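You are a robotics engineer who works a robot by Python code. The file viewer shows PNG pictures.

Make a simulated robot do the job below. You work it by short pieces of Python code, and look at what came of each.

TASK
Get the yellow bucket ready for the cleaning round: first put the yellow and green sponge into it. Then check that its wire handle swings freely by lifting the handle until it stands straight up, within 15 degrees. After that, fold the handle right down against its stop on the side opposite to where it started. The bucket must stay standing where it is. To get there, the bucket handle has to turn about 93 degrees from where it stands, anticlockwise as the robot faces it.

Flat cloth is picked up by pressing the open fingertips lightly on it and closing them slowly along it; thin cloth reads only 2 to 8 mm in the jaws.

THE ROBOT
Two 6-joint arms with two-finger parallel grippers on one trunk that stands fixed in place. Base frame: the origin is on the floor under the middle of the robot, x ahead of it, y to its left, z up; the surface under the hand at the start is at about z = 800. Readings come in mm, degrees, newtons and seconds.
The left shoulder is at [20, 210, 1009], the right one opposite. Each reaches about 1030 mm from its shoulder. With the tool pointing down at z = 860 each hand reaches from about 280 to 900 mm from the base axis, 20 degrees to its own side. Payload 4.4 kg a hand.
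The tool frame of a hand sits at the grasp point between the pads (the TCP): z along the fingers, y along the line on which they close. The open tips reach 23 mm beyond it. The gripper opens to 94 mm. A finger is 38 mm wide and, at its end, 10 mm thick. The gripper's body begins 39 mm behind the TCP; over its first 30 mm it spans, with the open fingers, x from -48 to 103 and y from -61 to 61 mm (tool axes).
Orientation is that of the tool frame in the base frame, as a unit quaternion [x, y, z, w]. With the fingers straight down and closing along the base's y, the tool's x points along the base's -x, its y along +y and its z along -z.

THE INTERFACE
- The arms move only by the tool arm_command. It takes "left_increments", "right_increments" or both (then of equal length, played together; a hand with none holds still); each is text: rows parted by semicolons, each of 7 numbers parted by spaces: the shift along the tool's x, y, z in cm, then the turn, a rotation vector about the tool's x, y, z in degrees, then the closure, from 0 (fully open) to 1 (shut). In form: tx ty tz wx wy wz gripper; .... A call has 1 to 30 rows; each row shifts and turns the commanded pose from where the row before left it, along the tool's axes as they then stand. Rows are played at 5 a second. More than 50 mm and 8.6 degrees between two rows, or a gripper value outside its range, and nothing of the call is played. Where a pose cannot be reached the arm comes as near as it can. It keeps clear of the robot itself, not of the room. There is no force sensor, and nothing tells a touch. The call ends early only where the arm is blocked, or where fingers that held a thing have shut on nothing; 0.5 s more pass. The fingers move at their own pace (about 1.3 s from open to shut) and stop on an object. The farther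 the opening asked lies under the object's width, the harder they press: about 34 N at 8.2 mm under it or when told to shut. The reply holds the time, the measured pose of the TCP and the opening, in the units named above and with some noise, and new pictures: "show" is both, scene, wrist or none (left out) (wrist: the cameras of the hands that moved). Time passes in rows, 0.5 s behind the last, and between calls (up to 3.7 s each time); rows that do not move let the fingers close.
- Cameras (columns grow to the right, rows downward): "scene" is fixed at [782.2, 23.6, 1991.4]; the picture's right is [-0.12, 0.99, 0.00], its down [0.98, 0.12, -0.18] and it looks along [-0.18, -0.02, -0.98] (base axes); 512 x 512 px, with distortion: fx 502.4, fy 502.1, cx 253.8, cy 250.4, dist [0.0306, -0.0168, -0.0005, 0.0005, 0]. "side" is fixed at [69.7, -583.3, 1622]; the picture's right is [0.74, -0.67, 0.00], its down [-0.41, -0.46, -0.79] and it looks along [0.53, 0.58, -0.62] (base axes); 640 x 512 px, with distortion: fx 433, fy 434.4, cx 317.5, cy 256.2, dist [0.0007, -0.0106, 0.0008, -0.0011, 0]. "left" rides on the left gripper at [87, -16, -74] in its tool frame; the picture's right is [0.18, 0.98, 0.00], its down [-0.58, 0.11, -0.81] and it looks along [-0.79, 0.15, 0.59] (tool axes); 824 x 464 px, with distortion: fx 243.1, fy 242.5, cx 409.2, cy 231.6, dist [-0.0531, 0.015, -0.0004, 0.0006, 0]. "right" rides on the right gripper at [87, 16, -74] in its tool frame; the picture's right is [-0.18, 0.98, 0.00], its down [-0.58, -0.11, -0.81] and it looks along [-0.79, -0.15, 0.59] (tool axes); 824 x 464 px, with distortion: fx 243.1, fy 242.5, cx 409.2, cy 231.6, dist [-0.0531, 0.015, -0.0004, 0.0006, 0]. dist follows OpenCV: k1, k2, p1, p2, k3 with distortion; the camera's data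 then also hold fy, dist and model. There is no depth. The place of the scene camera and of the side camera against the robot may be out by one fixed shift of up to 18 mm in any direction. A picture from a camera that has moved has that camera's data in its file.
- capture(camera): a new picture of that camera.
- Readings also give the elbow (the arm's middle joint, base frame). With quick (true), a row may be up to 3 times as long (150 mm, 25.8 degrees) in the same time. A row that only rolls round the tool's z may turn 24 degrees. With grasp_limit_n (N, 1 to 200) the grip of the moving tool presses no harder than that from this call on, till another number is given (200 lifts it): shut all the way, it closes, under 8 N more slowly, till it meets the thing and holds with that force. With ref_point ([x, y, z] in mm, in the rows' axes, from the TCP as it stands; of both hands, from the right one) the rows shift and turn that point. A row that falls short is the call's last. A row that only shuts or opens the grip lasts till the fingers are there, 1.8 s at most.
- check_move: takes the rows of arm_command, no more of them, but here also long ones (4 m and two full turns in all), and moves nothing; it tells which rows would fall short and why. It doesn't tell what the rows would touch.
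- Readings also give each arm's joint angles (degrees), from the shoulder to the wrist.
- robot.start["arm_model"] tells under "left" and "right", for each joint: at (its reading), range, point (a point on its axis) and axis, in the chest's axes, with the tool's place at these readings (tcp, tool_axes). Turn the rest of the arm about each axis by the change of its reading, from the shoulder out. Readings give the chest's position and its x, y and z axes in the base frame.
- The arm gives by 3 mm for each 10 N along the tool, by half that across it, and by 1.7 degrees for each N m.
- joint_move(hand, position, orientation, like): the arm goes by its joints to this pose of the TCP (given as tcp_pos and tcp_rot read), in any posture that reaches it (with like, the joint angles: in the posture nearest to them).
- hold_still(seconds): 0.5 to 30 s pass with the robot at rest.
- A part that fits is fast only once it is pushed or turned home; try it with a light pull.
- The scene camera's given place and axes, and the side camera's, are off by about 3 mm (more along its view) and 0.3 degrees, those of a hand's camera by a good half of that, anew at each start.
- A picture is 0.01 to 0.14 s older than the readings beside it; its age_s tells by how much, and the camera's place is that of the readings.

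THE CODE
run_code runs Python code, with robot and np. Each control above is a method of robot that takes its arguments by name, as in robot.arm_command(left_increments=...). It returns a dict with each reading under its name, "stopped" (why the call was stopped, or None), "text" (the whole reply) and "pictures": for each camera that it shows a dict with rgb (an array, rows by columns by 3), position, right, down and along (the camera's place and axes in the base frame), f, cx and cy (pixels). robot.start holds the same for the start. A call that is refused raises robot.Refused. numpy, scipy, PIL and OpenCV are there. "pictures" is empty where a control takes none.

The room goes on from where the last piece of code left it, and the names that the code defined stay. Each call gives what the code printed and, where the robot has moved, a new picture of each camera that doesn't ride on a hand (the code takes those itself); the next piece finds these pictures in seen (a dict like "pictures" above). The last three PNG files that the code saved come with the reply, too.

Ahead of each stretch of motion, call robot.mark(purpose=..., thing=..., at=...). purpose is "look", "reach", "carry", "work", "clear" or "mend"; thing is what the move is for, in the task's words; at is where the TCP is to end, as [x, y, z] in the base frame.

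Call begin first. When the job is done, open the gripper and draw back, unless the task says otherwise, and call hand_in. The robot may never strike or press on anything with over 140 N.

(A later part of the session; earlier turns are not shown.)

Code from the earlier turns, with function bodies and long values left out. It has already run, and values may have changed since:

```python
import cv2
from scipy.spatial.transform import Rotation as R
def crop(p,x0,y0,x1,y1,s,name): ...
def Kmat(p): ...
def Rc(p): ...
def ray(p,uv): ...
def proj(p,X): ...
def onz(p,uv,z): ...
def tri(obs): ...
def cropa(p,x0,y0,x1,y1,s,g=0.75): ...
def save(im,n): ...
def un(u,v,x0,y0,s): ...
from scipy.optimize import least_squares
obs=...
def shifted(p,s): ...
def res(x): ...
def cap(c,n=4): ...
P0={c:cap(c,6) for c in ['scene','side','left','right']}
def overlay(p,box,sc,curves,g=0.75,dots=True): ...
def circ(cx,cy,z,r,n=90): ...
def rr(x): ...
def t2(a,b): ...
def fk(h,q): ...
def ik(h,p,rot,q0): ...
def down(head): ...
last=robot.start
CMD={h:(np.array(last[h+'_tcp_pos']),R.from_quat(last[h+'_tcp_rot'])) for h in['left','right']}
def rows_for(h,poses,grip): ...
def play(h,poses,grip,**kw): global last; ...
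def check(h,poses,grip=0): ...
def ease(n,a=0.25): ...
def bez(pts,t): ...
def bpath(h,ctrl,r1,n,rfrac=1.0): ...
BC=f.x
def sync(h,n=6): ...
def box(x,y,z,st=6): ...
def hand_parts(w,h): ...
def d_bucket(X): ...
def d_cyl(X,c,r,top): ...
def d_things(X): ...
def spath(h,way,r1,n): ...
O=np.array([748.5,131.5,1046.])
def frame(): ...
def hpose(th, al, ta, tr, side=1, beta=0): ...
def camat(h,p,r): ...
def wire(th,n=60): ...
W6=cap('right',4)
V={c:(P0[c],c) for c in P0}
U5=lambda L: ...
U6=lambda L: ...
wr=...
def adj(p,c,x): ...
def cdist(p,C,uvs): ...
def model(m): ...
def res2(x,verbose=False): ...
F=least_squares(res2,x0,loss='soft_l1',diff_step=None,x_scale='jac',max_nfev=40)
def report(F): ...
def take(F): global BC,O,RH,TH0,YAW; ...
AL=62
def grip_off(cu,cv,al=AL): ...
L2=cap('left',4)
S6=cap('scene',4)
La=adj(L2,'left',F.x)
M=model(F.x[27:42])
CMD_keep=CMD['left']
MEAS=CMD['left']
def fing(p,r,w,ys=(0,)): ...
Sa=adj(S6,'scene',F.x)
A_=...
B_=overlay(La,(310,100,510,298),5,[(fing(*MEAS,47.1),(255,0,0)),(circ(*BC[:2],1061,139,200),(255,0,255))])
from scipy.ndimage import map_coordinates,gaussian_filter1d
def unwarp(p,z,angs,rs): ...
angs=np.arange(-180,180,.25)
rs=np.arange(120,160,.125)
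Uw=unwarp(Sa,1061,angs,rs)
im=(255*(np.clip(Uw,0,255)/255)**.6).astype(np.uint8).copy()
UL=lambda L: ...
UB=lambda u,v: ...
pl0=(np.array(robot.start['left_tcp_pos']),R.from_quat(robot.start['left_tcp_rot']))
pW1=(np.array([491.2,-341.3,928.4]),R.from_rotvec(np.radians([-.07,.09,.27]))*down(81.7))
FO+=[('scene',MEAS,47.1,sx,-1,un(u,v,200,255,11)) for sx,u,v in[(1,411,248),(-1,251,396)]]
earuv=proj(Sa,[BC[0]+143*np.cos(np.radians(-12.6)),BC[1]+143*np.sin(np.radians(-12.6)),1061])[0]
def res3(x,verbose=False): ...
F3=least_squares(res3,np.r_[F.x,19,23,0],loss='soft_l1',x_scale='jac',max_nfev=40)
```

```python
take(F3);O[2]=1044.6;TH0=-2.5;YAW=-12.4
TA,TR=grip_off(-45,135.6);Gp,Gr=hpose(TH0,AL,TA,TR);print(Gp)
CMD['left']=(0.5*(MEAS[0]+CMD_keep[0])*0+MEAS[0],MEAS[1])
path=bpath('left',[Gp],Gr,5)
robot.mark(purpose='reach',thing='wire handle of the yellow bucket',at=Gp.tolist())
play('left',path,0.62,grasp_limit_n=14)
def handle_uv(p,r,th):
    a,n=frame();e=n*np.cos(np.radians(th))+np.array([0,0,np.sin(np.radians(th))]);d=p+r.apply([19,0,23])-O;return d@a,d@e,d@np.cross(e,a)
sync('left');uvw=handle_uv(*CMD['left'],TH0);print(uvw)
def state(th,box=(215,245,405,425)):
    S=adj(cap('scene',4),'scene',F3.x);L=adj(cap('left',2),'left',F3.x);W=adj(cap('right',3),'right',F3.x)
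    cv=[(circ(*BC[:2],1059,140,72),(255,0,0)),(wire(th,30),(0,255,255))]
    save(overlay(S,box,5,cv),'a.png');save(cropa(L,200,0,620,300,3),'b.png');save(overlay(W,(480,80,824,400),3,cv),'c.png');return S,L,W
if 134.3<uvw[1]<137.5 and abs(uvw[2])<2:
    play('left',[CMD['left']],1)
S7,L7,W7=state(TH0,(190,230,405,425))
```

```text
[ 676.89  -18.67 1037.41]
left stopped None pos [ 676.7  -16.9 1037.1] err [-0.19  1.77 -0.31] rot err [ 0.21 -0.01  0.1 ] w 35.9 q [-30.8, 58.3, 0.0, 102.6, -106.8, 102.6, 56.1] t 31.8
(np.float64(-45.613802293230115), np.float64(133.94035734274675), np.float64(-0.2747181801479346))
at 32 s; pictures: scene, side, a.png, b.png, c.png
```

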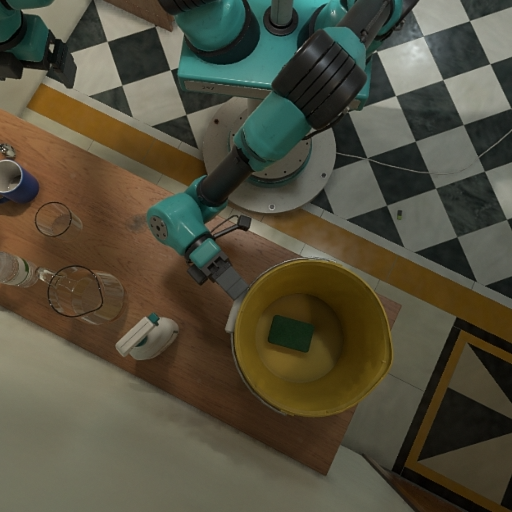

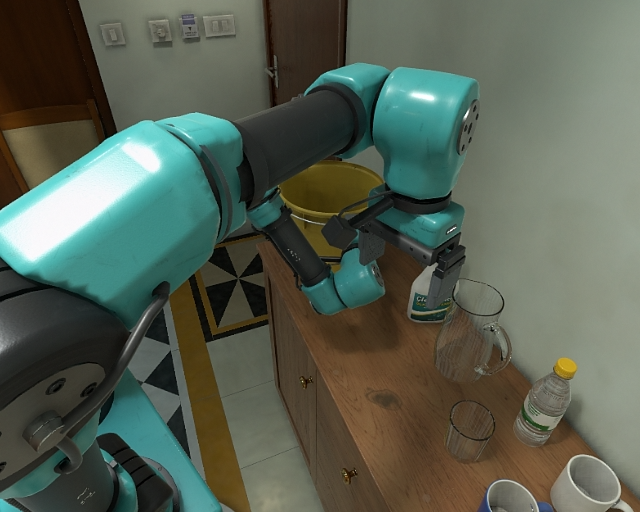

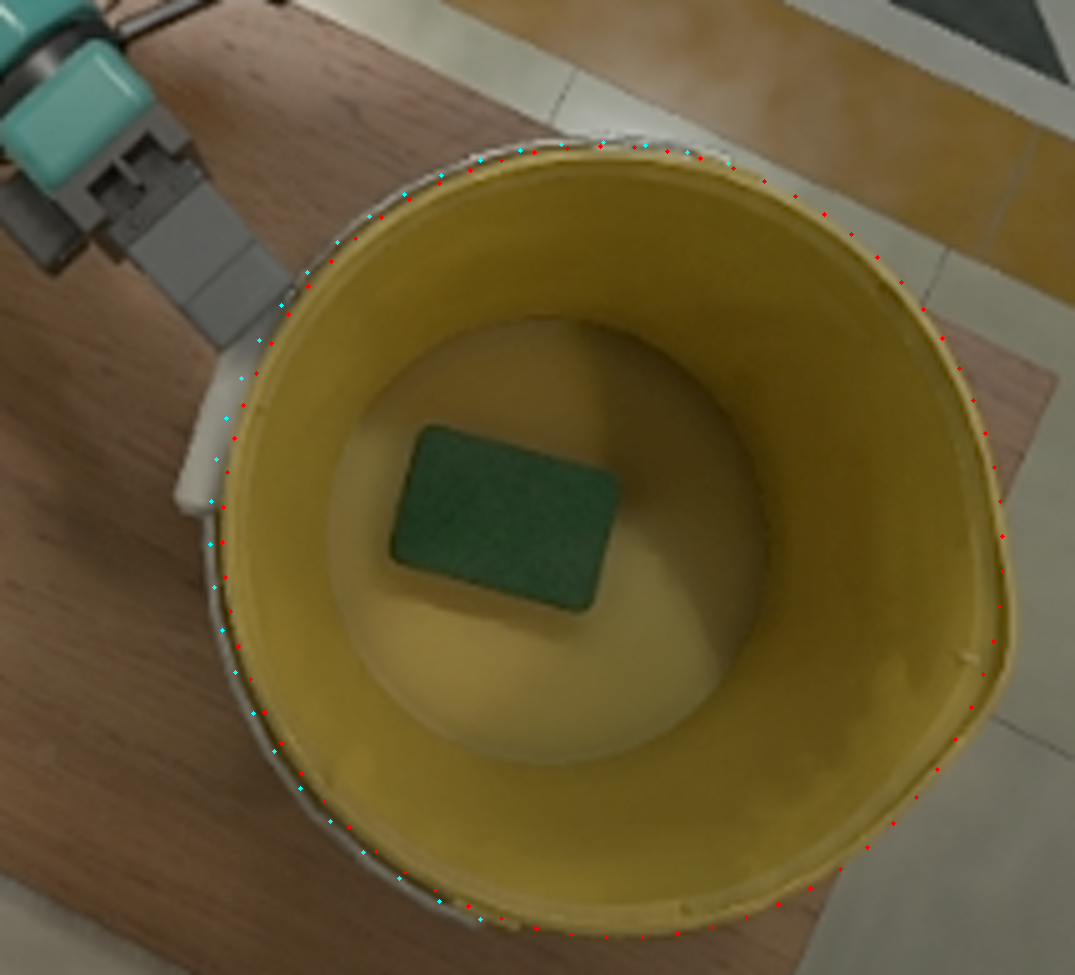

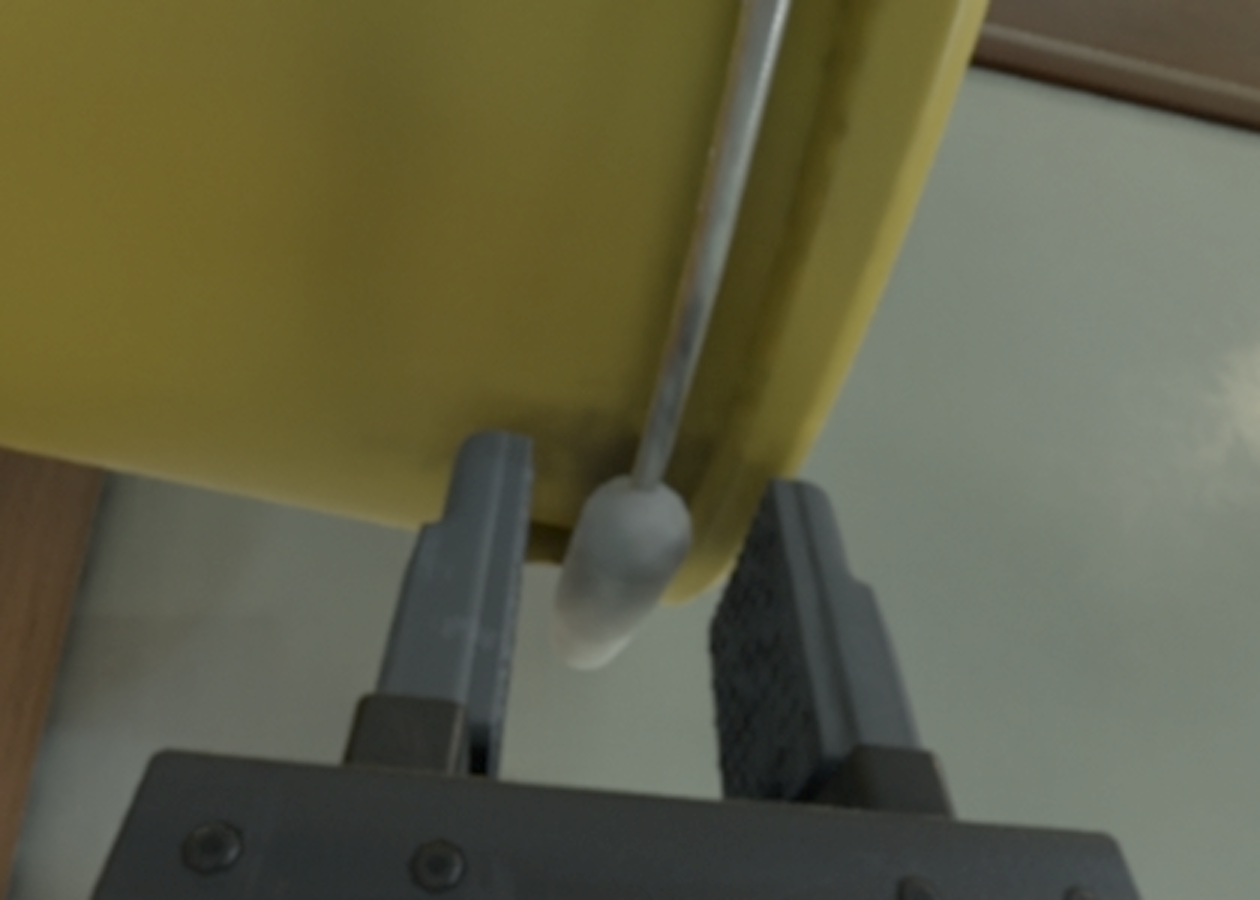

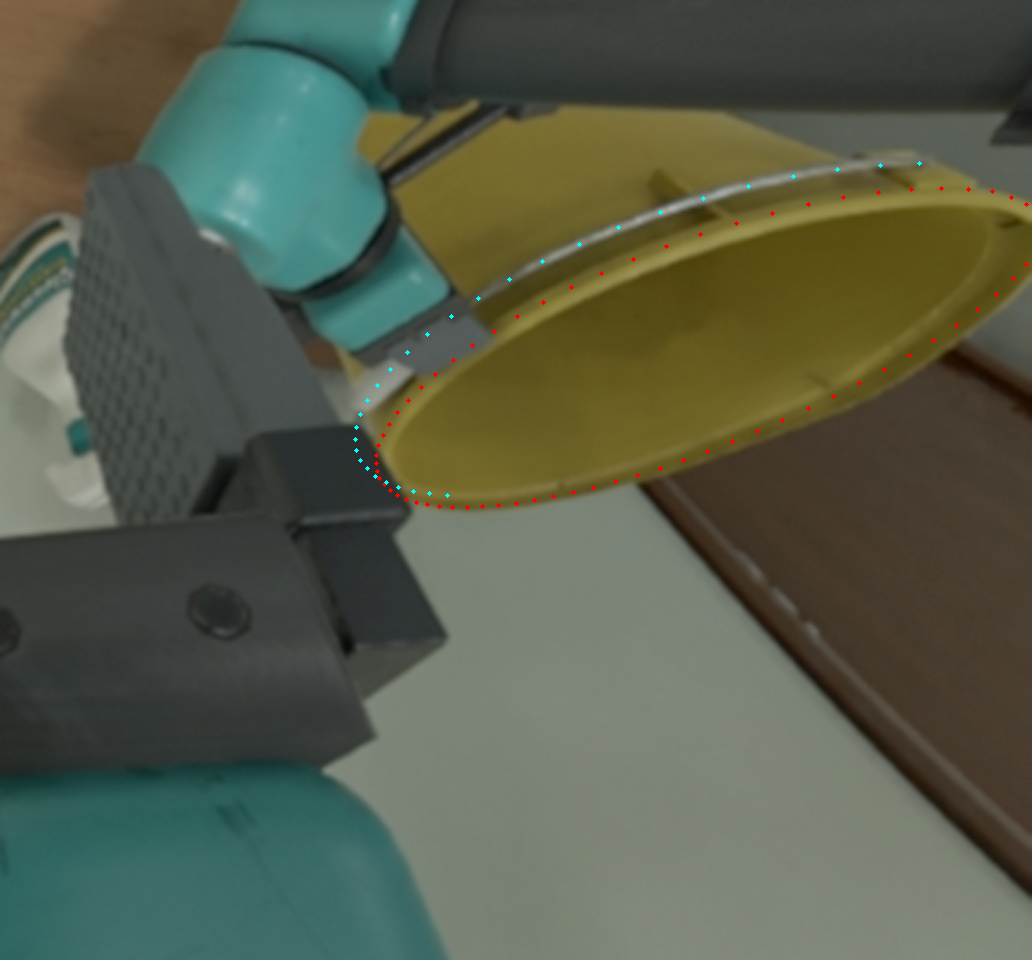

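```python
play('left',[(Gp,Gr),(Gp,Gr)],[0.68,1])
print(handle_uv(np.array(last['left_tcp_pos']),R.from_quat(last['left_tcp_rot']),TH0))
S8,L8,W8=state(TH0,(190,230,405,425))
```

```text
left stopped None pos [ 675.8  -18.  1037.9] err [-1.09  0.67  0.49] rot err [-0.3   0.01  0.09] w 18.2 q [-31.0, 58.3, 0.0, 102.5, -106.6, 102.4, 56.2] t 33.2
(np.float64(-46.257619308409446), np.float64(135.1722919297902), np.float64(0.31301433483625335))
at 33 s; pictures: scene, side, a.png, b.png, c.png
```

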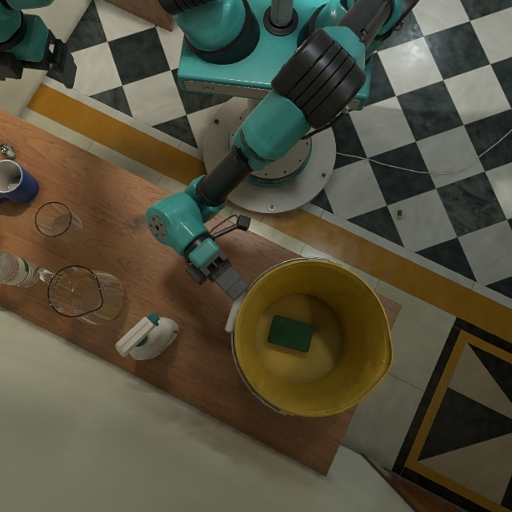

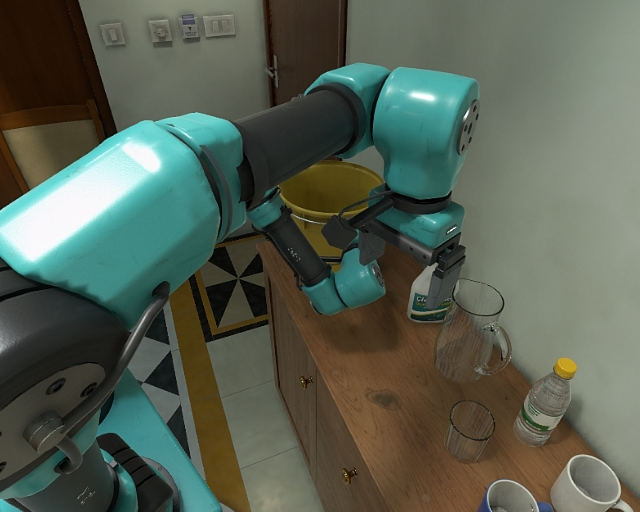

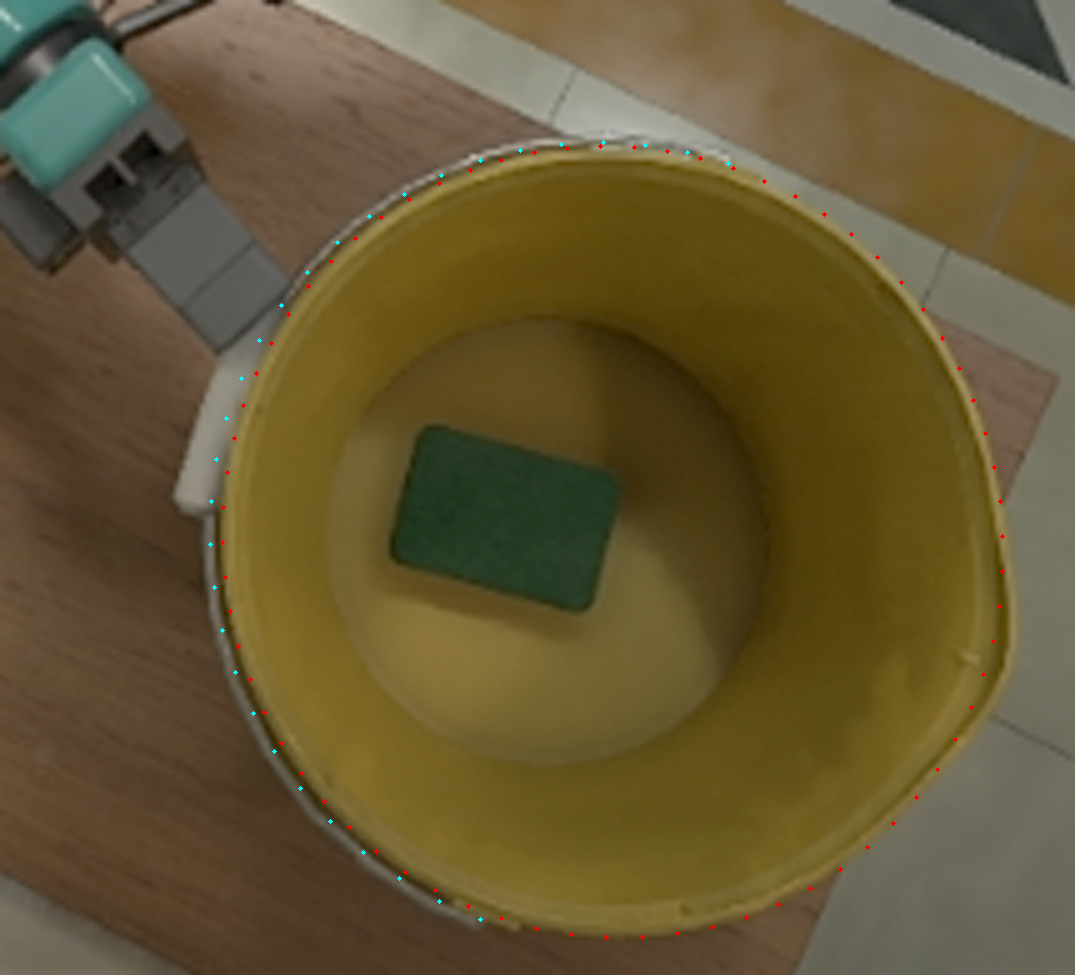

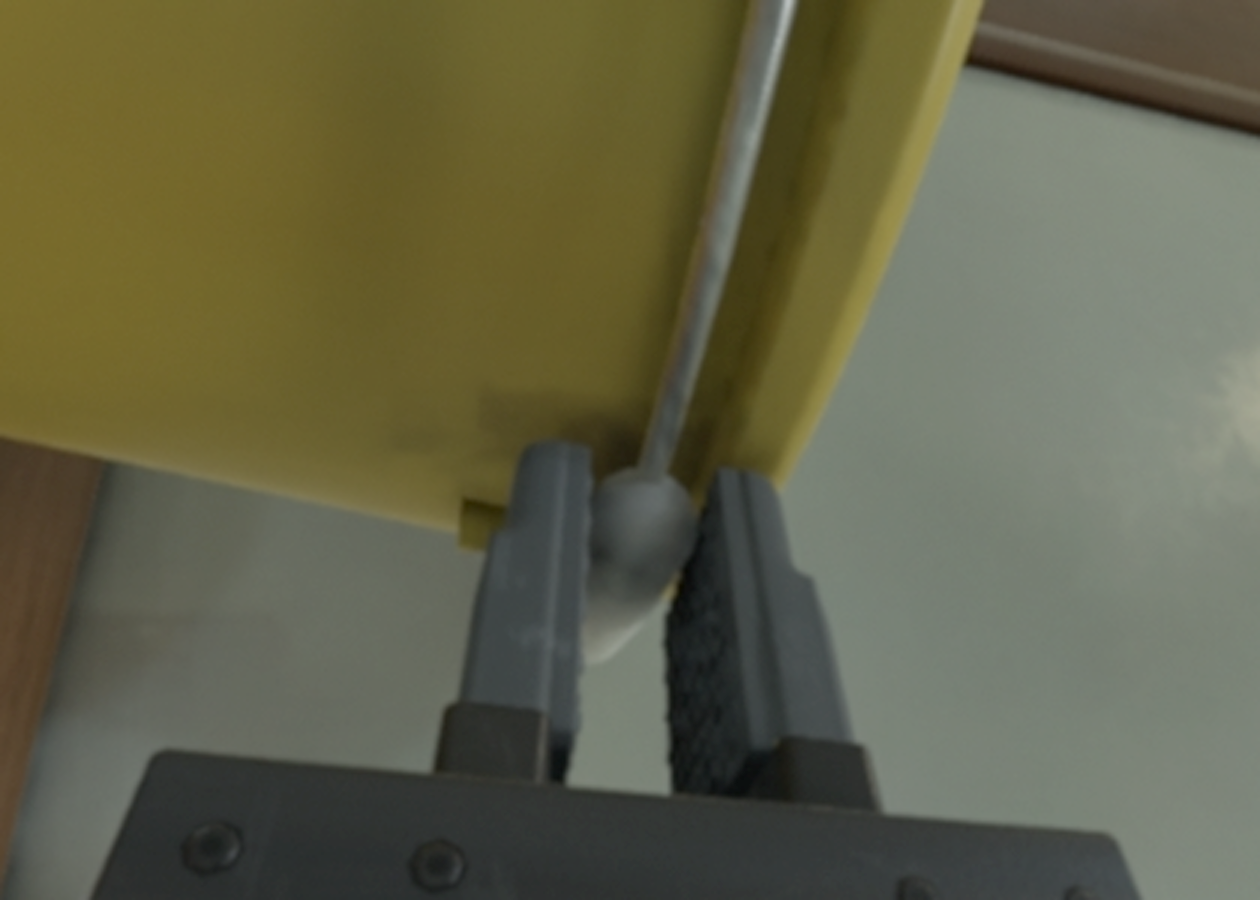

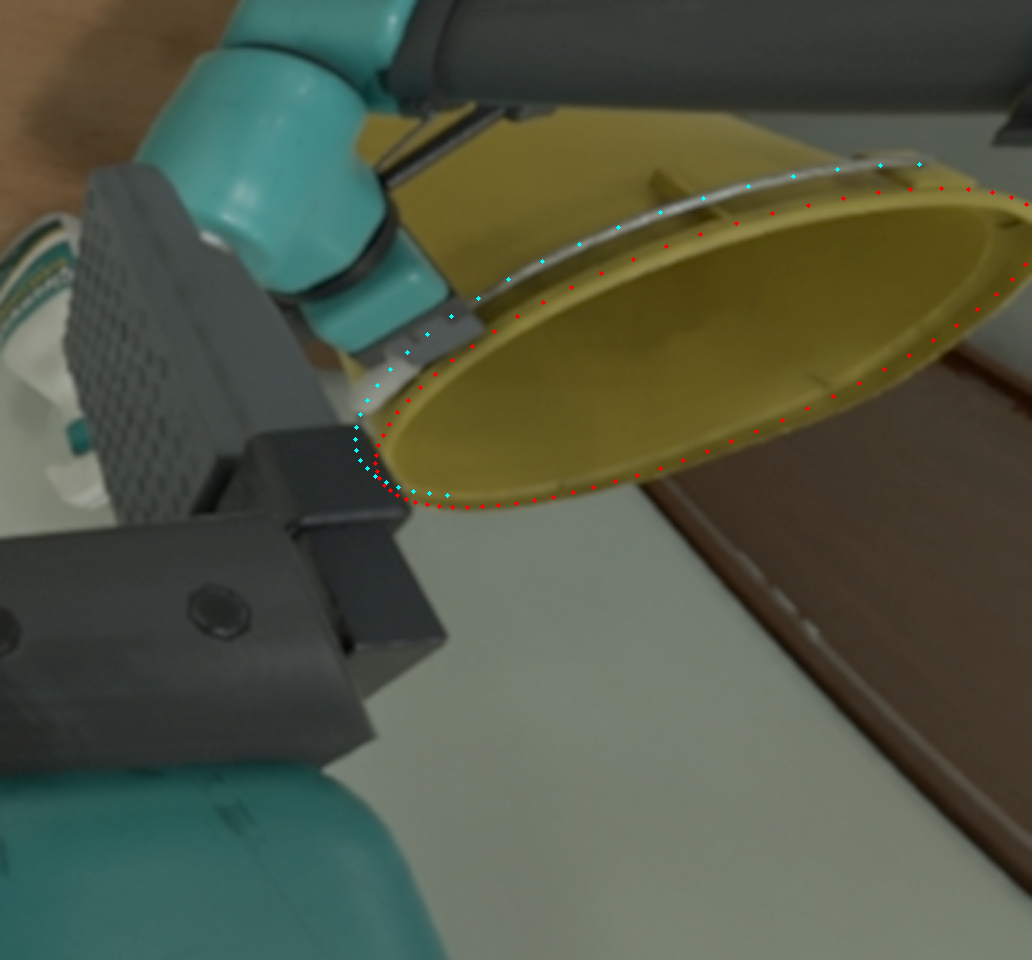

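```python
sync('left');GP,GR=CMD['left'];THG=-2.4
def swing(th):
    a,n=frame();Q=R.from_rotvec(-a*np.radians(th-THG));return O+Q.apply(GP-O),Q*GR
check('left',[swing(t) for t in np.linspace(THG,184,31)[1:]],1)
q=last['left_joint angles']
for t in range(0,185,15):
    q,e=ik('left',*swing(t),q);print(t,q.round(),round(e,1))
robot.mark(purpose='work',thing='wire handle of the yellow bucket',at=swing(90)[0].tolist())
play('left',[swing(THG+(28-THG)*u) for u in ease(10)],1)
S9,L9,W9=state(28,(190,230,405,425))
```

```text
every row is in reach
0 [ -32.   57.    0.  102. -105.  100.   57.] 0.0
15 [-34.  50.   0. 102. -96.  89.  56.] 0.0
30 [-34.  44.   0. 100. -87.  78.  54.] 0.0
45 [-33.  38.   0.  97. -77.  68.  50.] 0.0
60 [-30.  33.   0.  94. -65.  59.  43.] 0.0
75 [-26.  30.   0.  90. -48.  52.  33.] 0.0
90 [-21.  29.   0.  84. -28.  49.  19.] 0.0
105 [-14.  29.   0.  77.  -7.  51.   5.] 0.0
120 [-7. 31.  0. 71. 14. 56. -7.] 0.0
135 [  1.  34.   0.  66.  31.  63. -16.] 0.0
150 [  8.  38.   0.  63.  46.  70. -21.] 0.0
165 [ 13.  43.   0.  61.  60.  78. -23.] 0.0
180 [ 17.  49.   0.  61.  72.  84. -25.] 0.0
left stopped None pos [ 678.9   -0.8 1121.7] err [-1.02 -1.54 -0.24] rot err [ 0.1  -0.04 -0.04] w 17.8 q [-34.2, 44.9, 0.0, 100.1, -88.7, 79.3, 54.6] t 35.6
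at 36 s; pictures: scene, side, a.png, b.png, c.png
```

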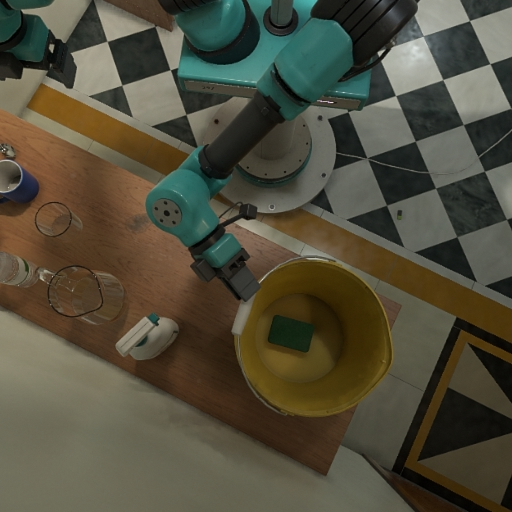

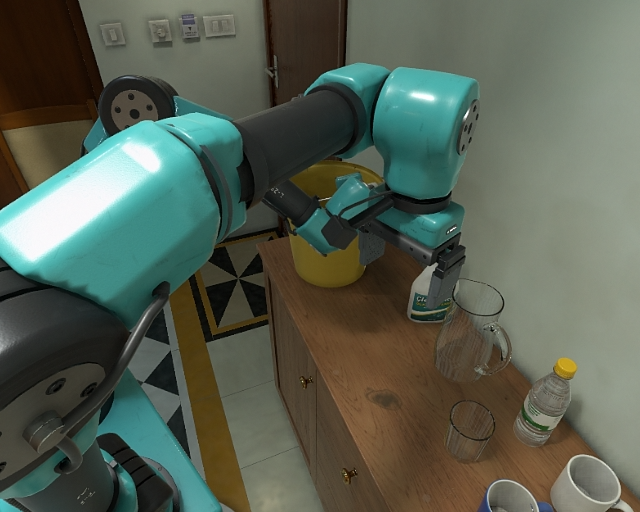

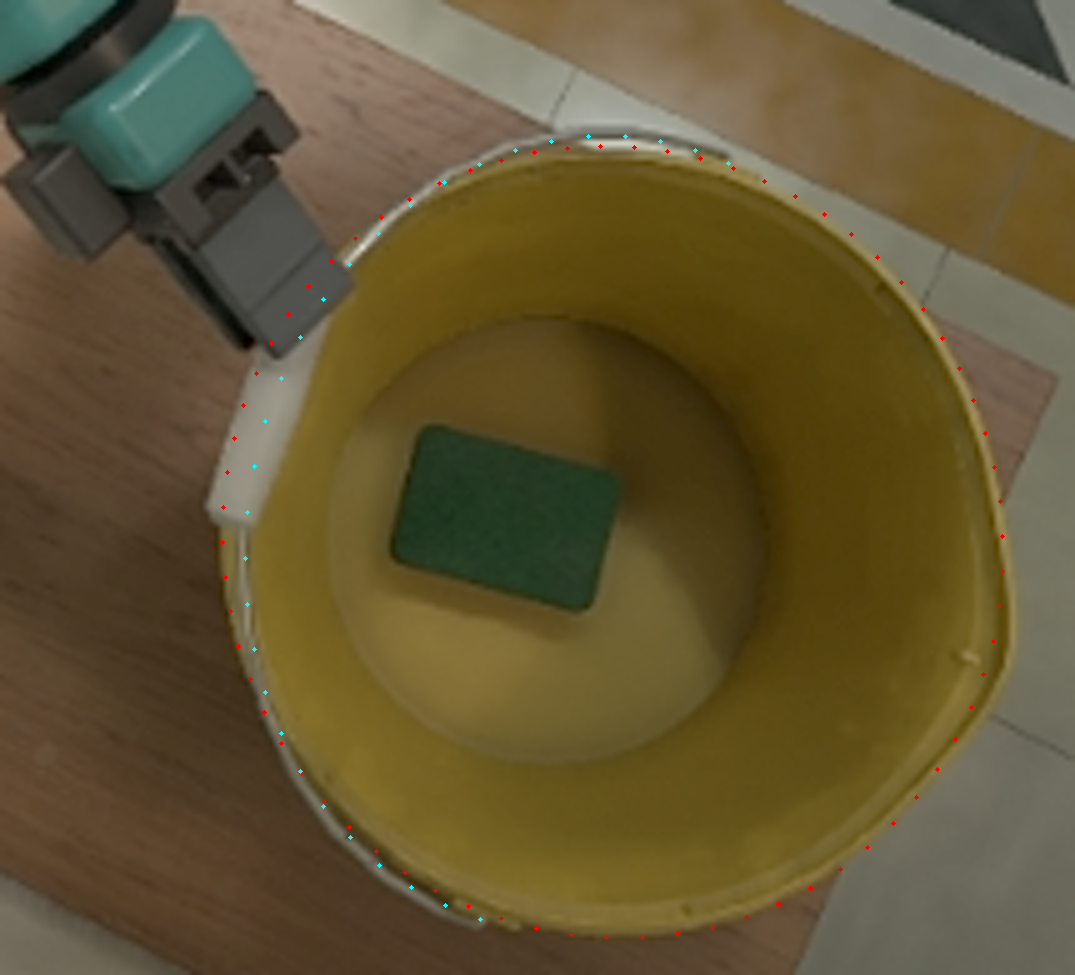

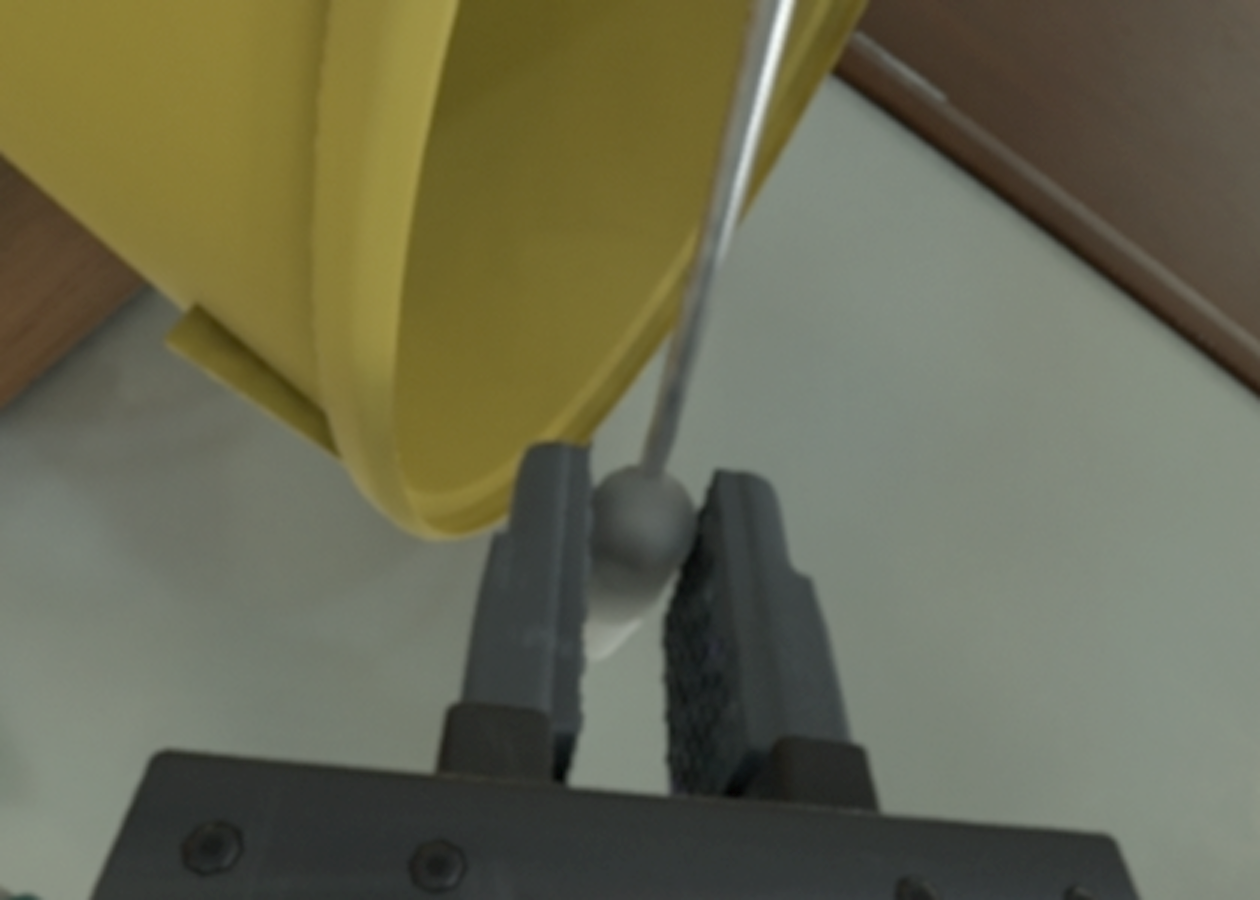

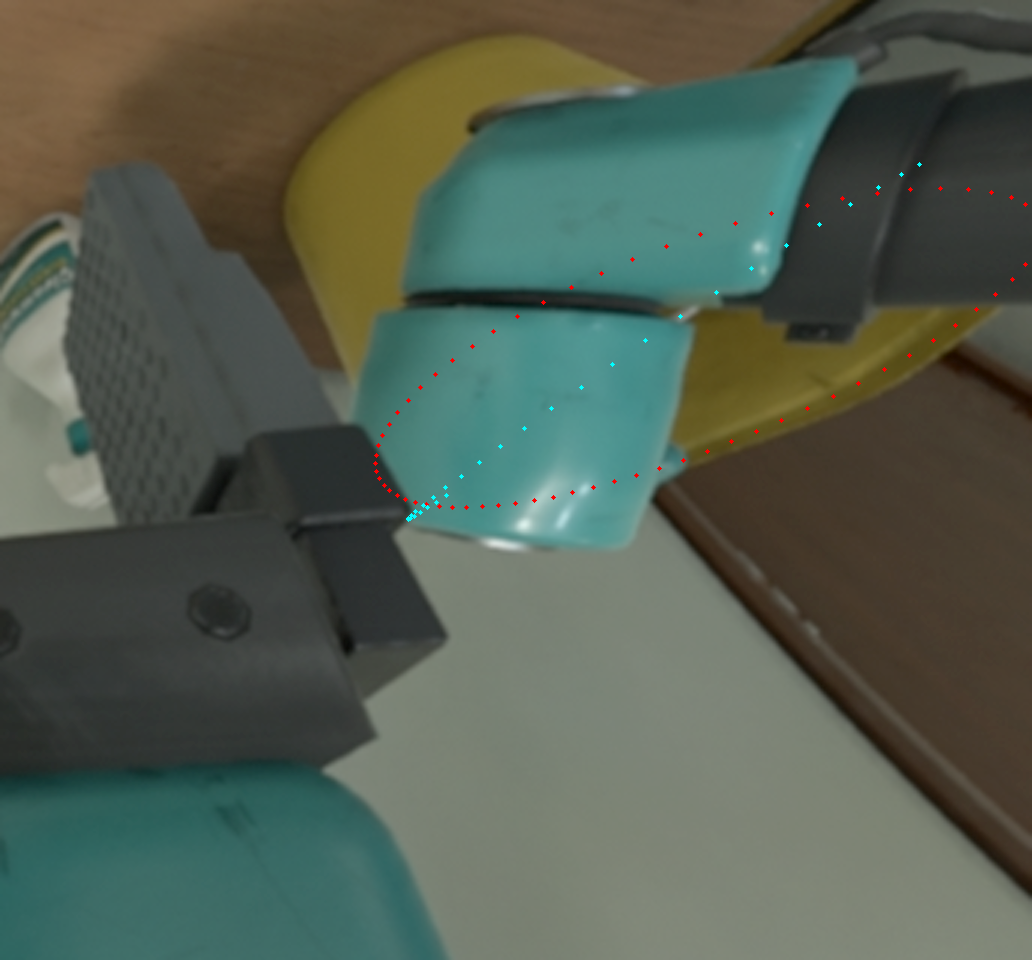

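```python
def halfsync(h,k=.5): CMD[h]=(CMD[h][0]+k*(np.array(last[h+'_tcp_pos'])-CMD[h][0]),CMD[h][1])
halfsync('left')
robot.mark(purpose='work',thing='wire handle of the yellow bucket',at=swing(90)[0].tolist())
play('left',[swing(28+62*u) for u in ease(16)]+[swing(90)]*6,1)
S10,L10,W10=state(90,(200,215,415,425))
```

```text
left stopped None pos [ 712.6  141.1 1212.2] err [ 1.49 -1.5   3.21] rot err [-0.13 -0.29 -0.27] w 17.6 q [-21.1, 28.6, 0.0, 83.4, -28.0, 49.0, 18.6] t 40.1
at 40 s; pictures: scene, side, a.png, b.png, c.png
```

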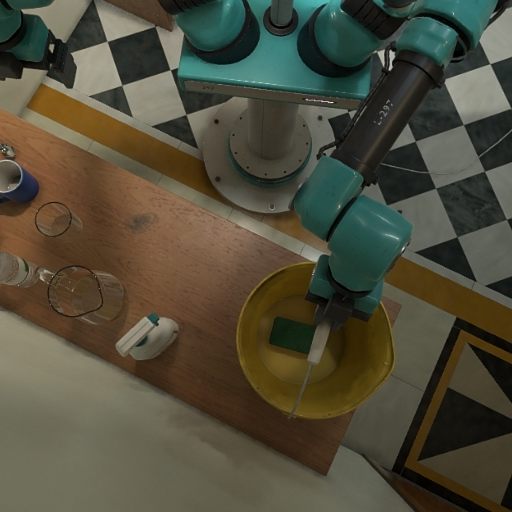

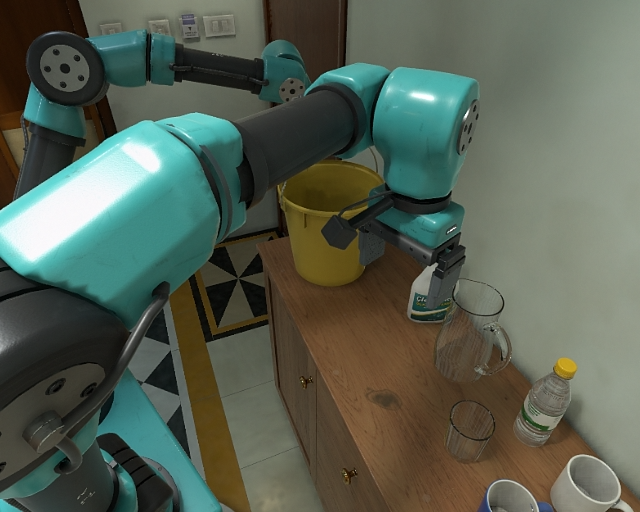

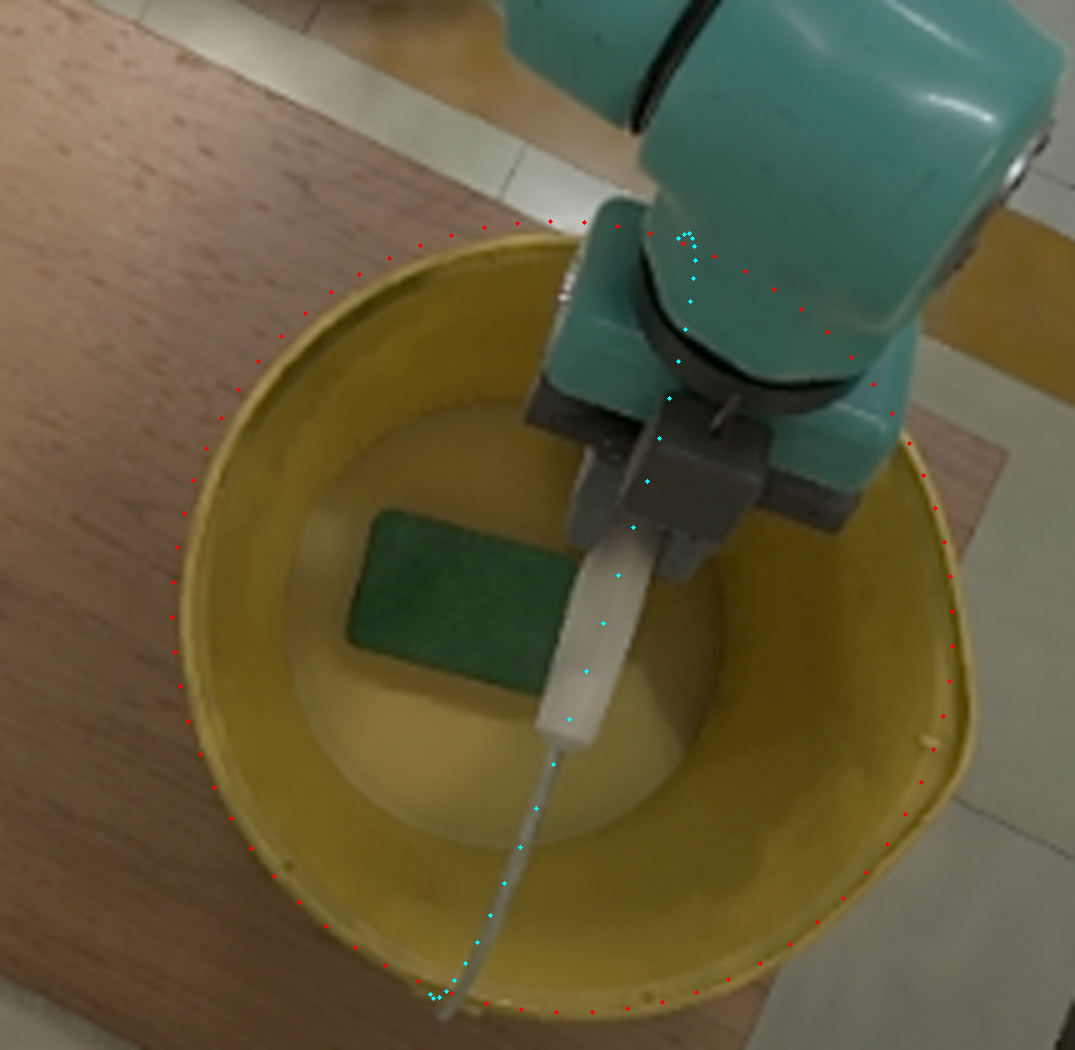

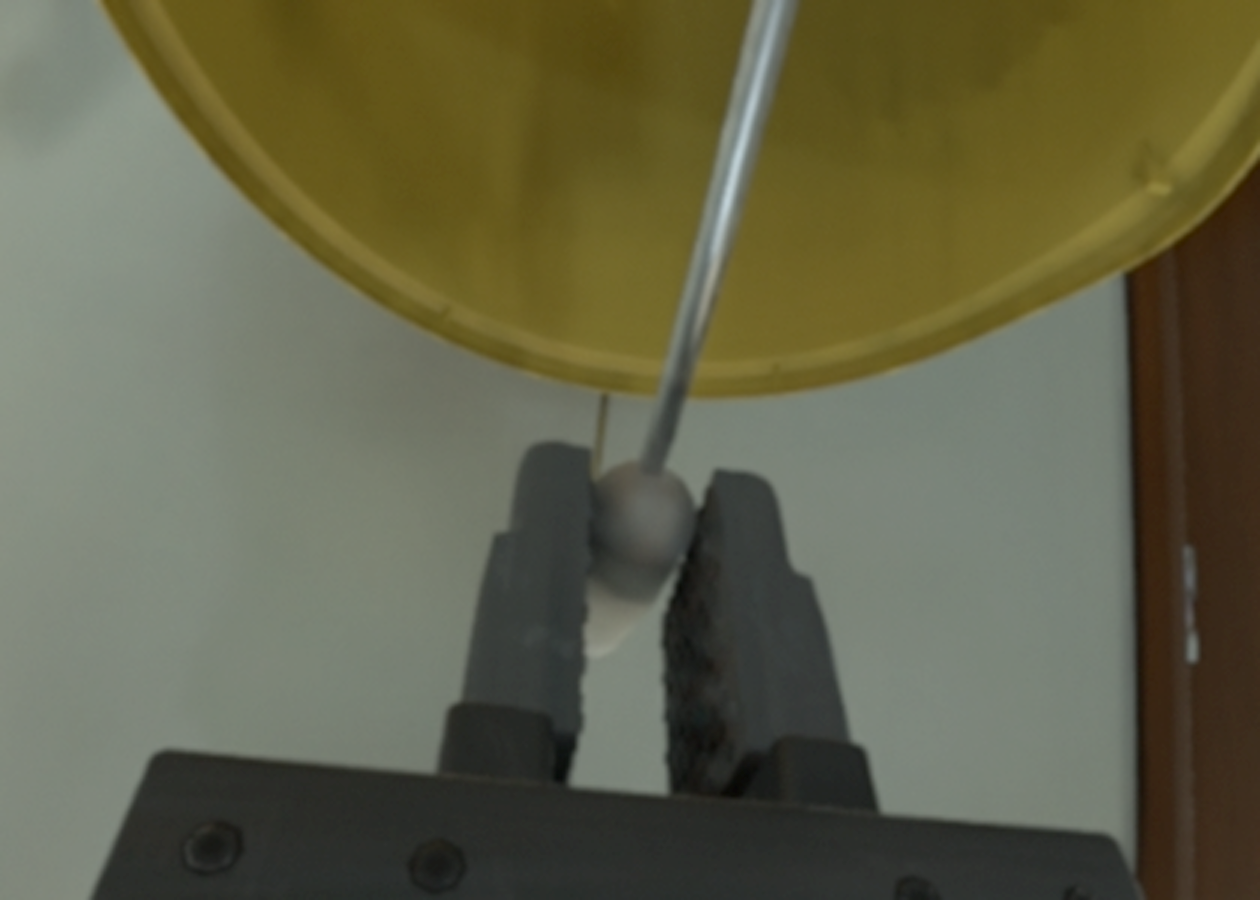

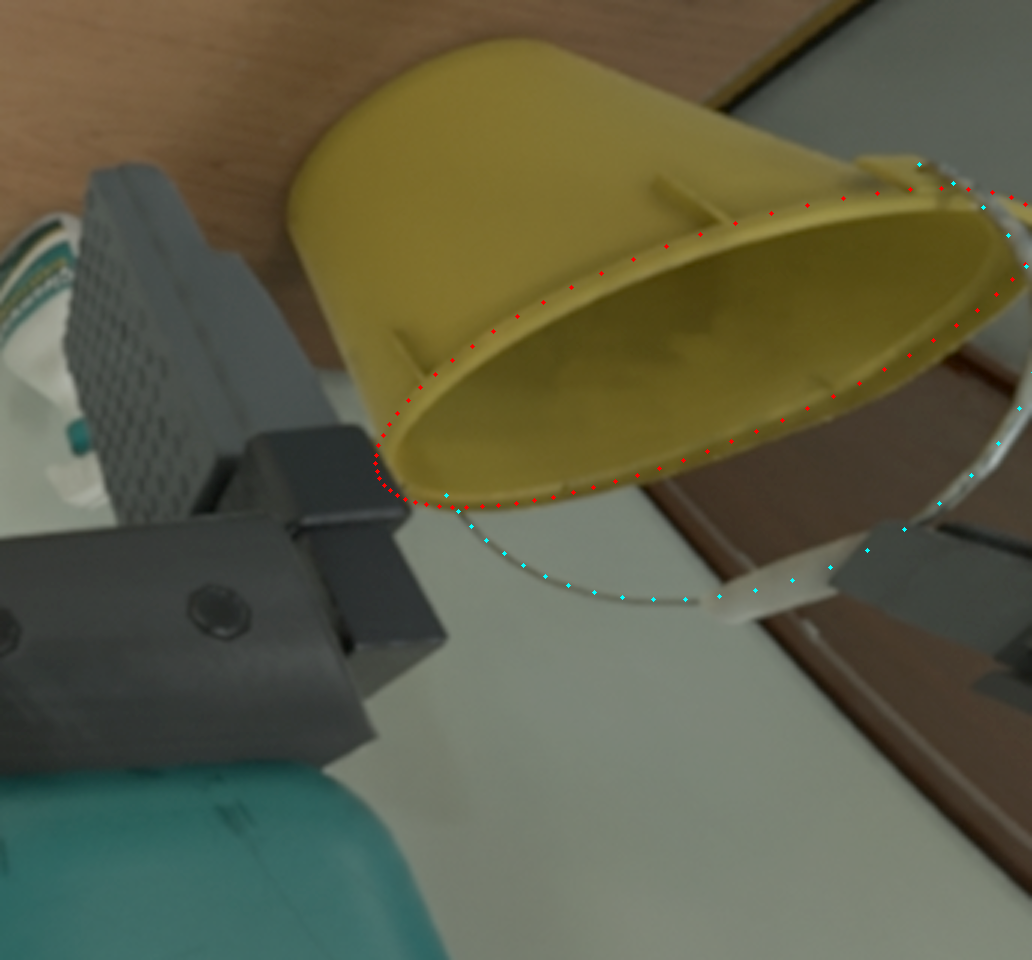

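```python
def gray(p): return cv2.GaussianBlur(np.log(p['rgb'].astype(np.float32)+8),(0,0),0.6)
def rim_shift(pa,pb,C,hw=4):
    # normal shift (px) of the curve C between two pictures of a standing camera
    ga,gb=gray(pa),gray(pb);L=proj(pa,C);T=np.gradient(L,axis=0);N=np.c_[-T[:,1],T[:,0]];N/=np.linalg.norm(N,axis=1)[:,None];out=[]
    t=np.arange(-hw,hw+.01,.25)
    for i in range(len(C)):
        if not(12<L[i,0]<ga.shape[1]-12 and 12<L[i,1]<ga.shape[0]-12):continue
        def prof(g,d):
            X=L[i]+np.outer(t+d,N[i]);v=np.concatenate([np.diff(map_coordinates(g[...,k],[X[:,1],X[:,0]],order=1)) for k in range(3)]);return v/np.linalg.norm(v)
        a=prof(ga,0);ds=np.arange(-5,5,.1);sc=np.array([a@prof(gb,d) for d in ds])
        if sc.max()>.85:out.append((C[i],N[i],ds[sc.argmax()]))
    return out
Wref=adj(W6,'right',F3.x);Sref=adj(S6,'scene',F3.x);Dref=adj(P0['side'],'side',F3.x);O0=O.copy();BC0=BC.copy()
def bucket_move(S,W,D):
    ms=[]
    for pa,pb in((Sref,S),(Wref,W),(Dref,D)):
        ms+=[(pa,)+m for m in rim_shift(pa,pb,circ(*BC0[:2],1061,138,72))]
    ms+=[(Sref,)+m for m in rim_shift(Sref,S,circ(*BC0[:2],808.9,100.5,50))]
    for pa,pb in((Wref,W),(Dref,D)):
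        C=circ(*BC0[:2],803,102,72);d=pa['position'][:2]-BC0[:2];C=C[((C[:,:2]-BC0[:2])@d)/np.linalg.norm(d)>40]
        ms+=[(pa,)+m for m in rim_shift(pa,pb,C)]
    def f(x): return np.array([(proj(p,O0+x[:3]+R.from_rotvec(np.radians(x[3:])).apply(X-O0))[0]-proj(p,X)[0])@N-d for p,X,N,d in ms]+[x[5]])
    r=least_squares(f,np.zeros(6),loss='soft_l1',f_scale=.3);print(len(ms),'shift',r.x[:3],'tilt',r.x[3:5],'res',np.median(abs(r.fun)));return r.x
D10=adj(cap('side',4),'side',F3.x)
mv=bucket_move(S10,W10,D10)
print('spout mark now',onz(S10,un(929,741,200,215,5),1051+mv[2]),'before',onz(S8,un(968,658,190,230,5),1051))
```

```text
194 shift [2.83 3.61 1.23] tilt [ 0.14 -0.02] res 0.2334738985125807
spout mark now [ 781.44  269.76 1052.23] before [ 779.15  265.97 1051.  ]
at 40 s; pictures: none, as the robot has not moved
```

```python
sync('left');GP,GR=CMD['left'];Onow=O0+mv[:3]
a,n=frame();d=GP-Onow;THG=np.degrees(np.arctan2(d[2],d@n));print(THG,np.hypot(d[2],d@n),d@a)
dz=np.array([0,0,-1.4]);O=Onow+dz;GP=GP+dz;BC[:2]=O[:2]
robot.mark(purpose='work',thing='wire handle of the yellow bucket',at=swing(183)[0].tolist())
play('left',[swing(THG+(158-THG)*u) for u in ease(18)],1)
S11,L11,W11=state(158,(225,215,455,435));D11=adj(cap('side',4),'side',F3.x);mv2=bucket_move(S11,W11,D11)
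```

```text
88.24591910934603 166.44818399669856 -40.44694004167572
left stopped None pos [ 745.4  296.5 1105.4] err [-1.43 -0.3  -1.38] rot err [0.44 0.18 0.13] w 17.7 q [11.7, 41.4, 0.0, 61.2, 54.8, 75.1, -22.1] t 44.2
200 shift [2.92 0.85 1.21] tilt [-0.04 -0.07] res 0.15371461142310516
at 44 s; pictures: scene, side, a.png, b.png, c.png
```

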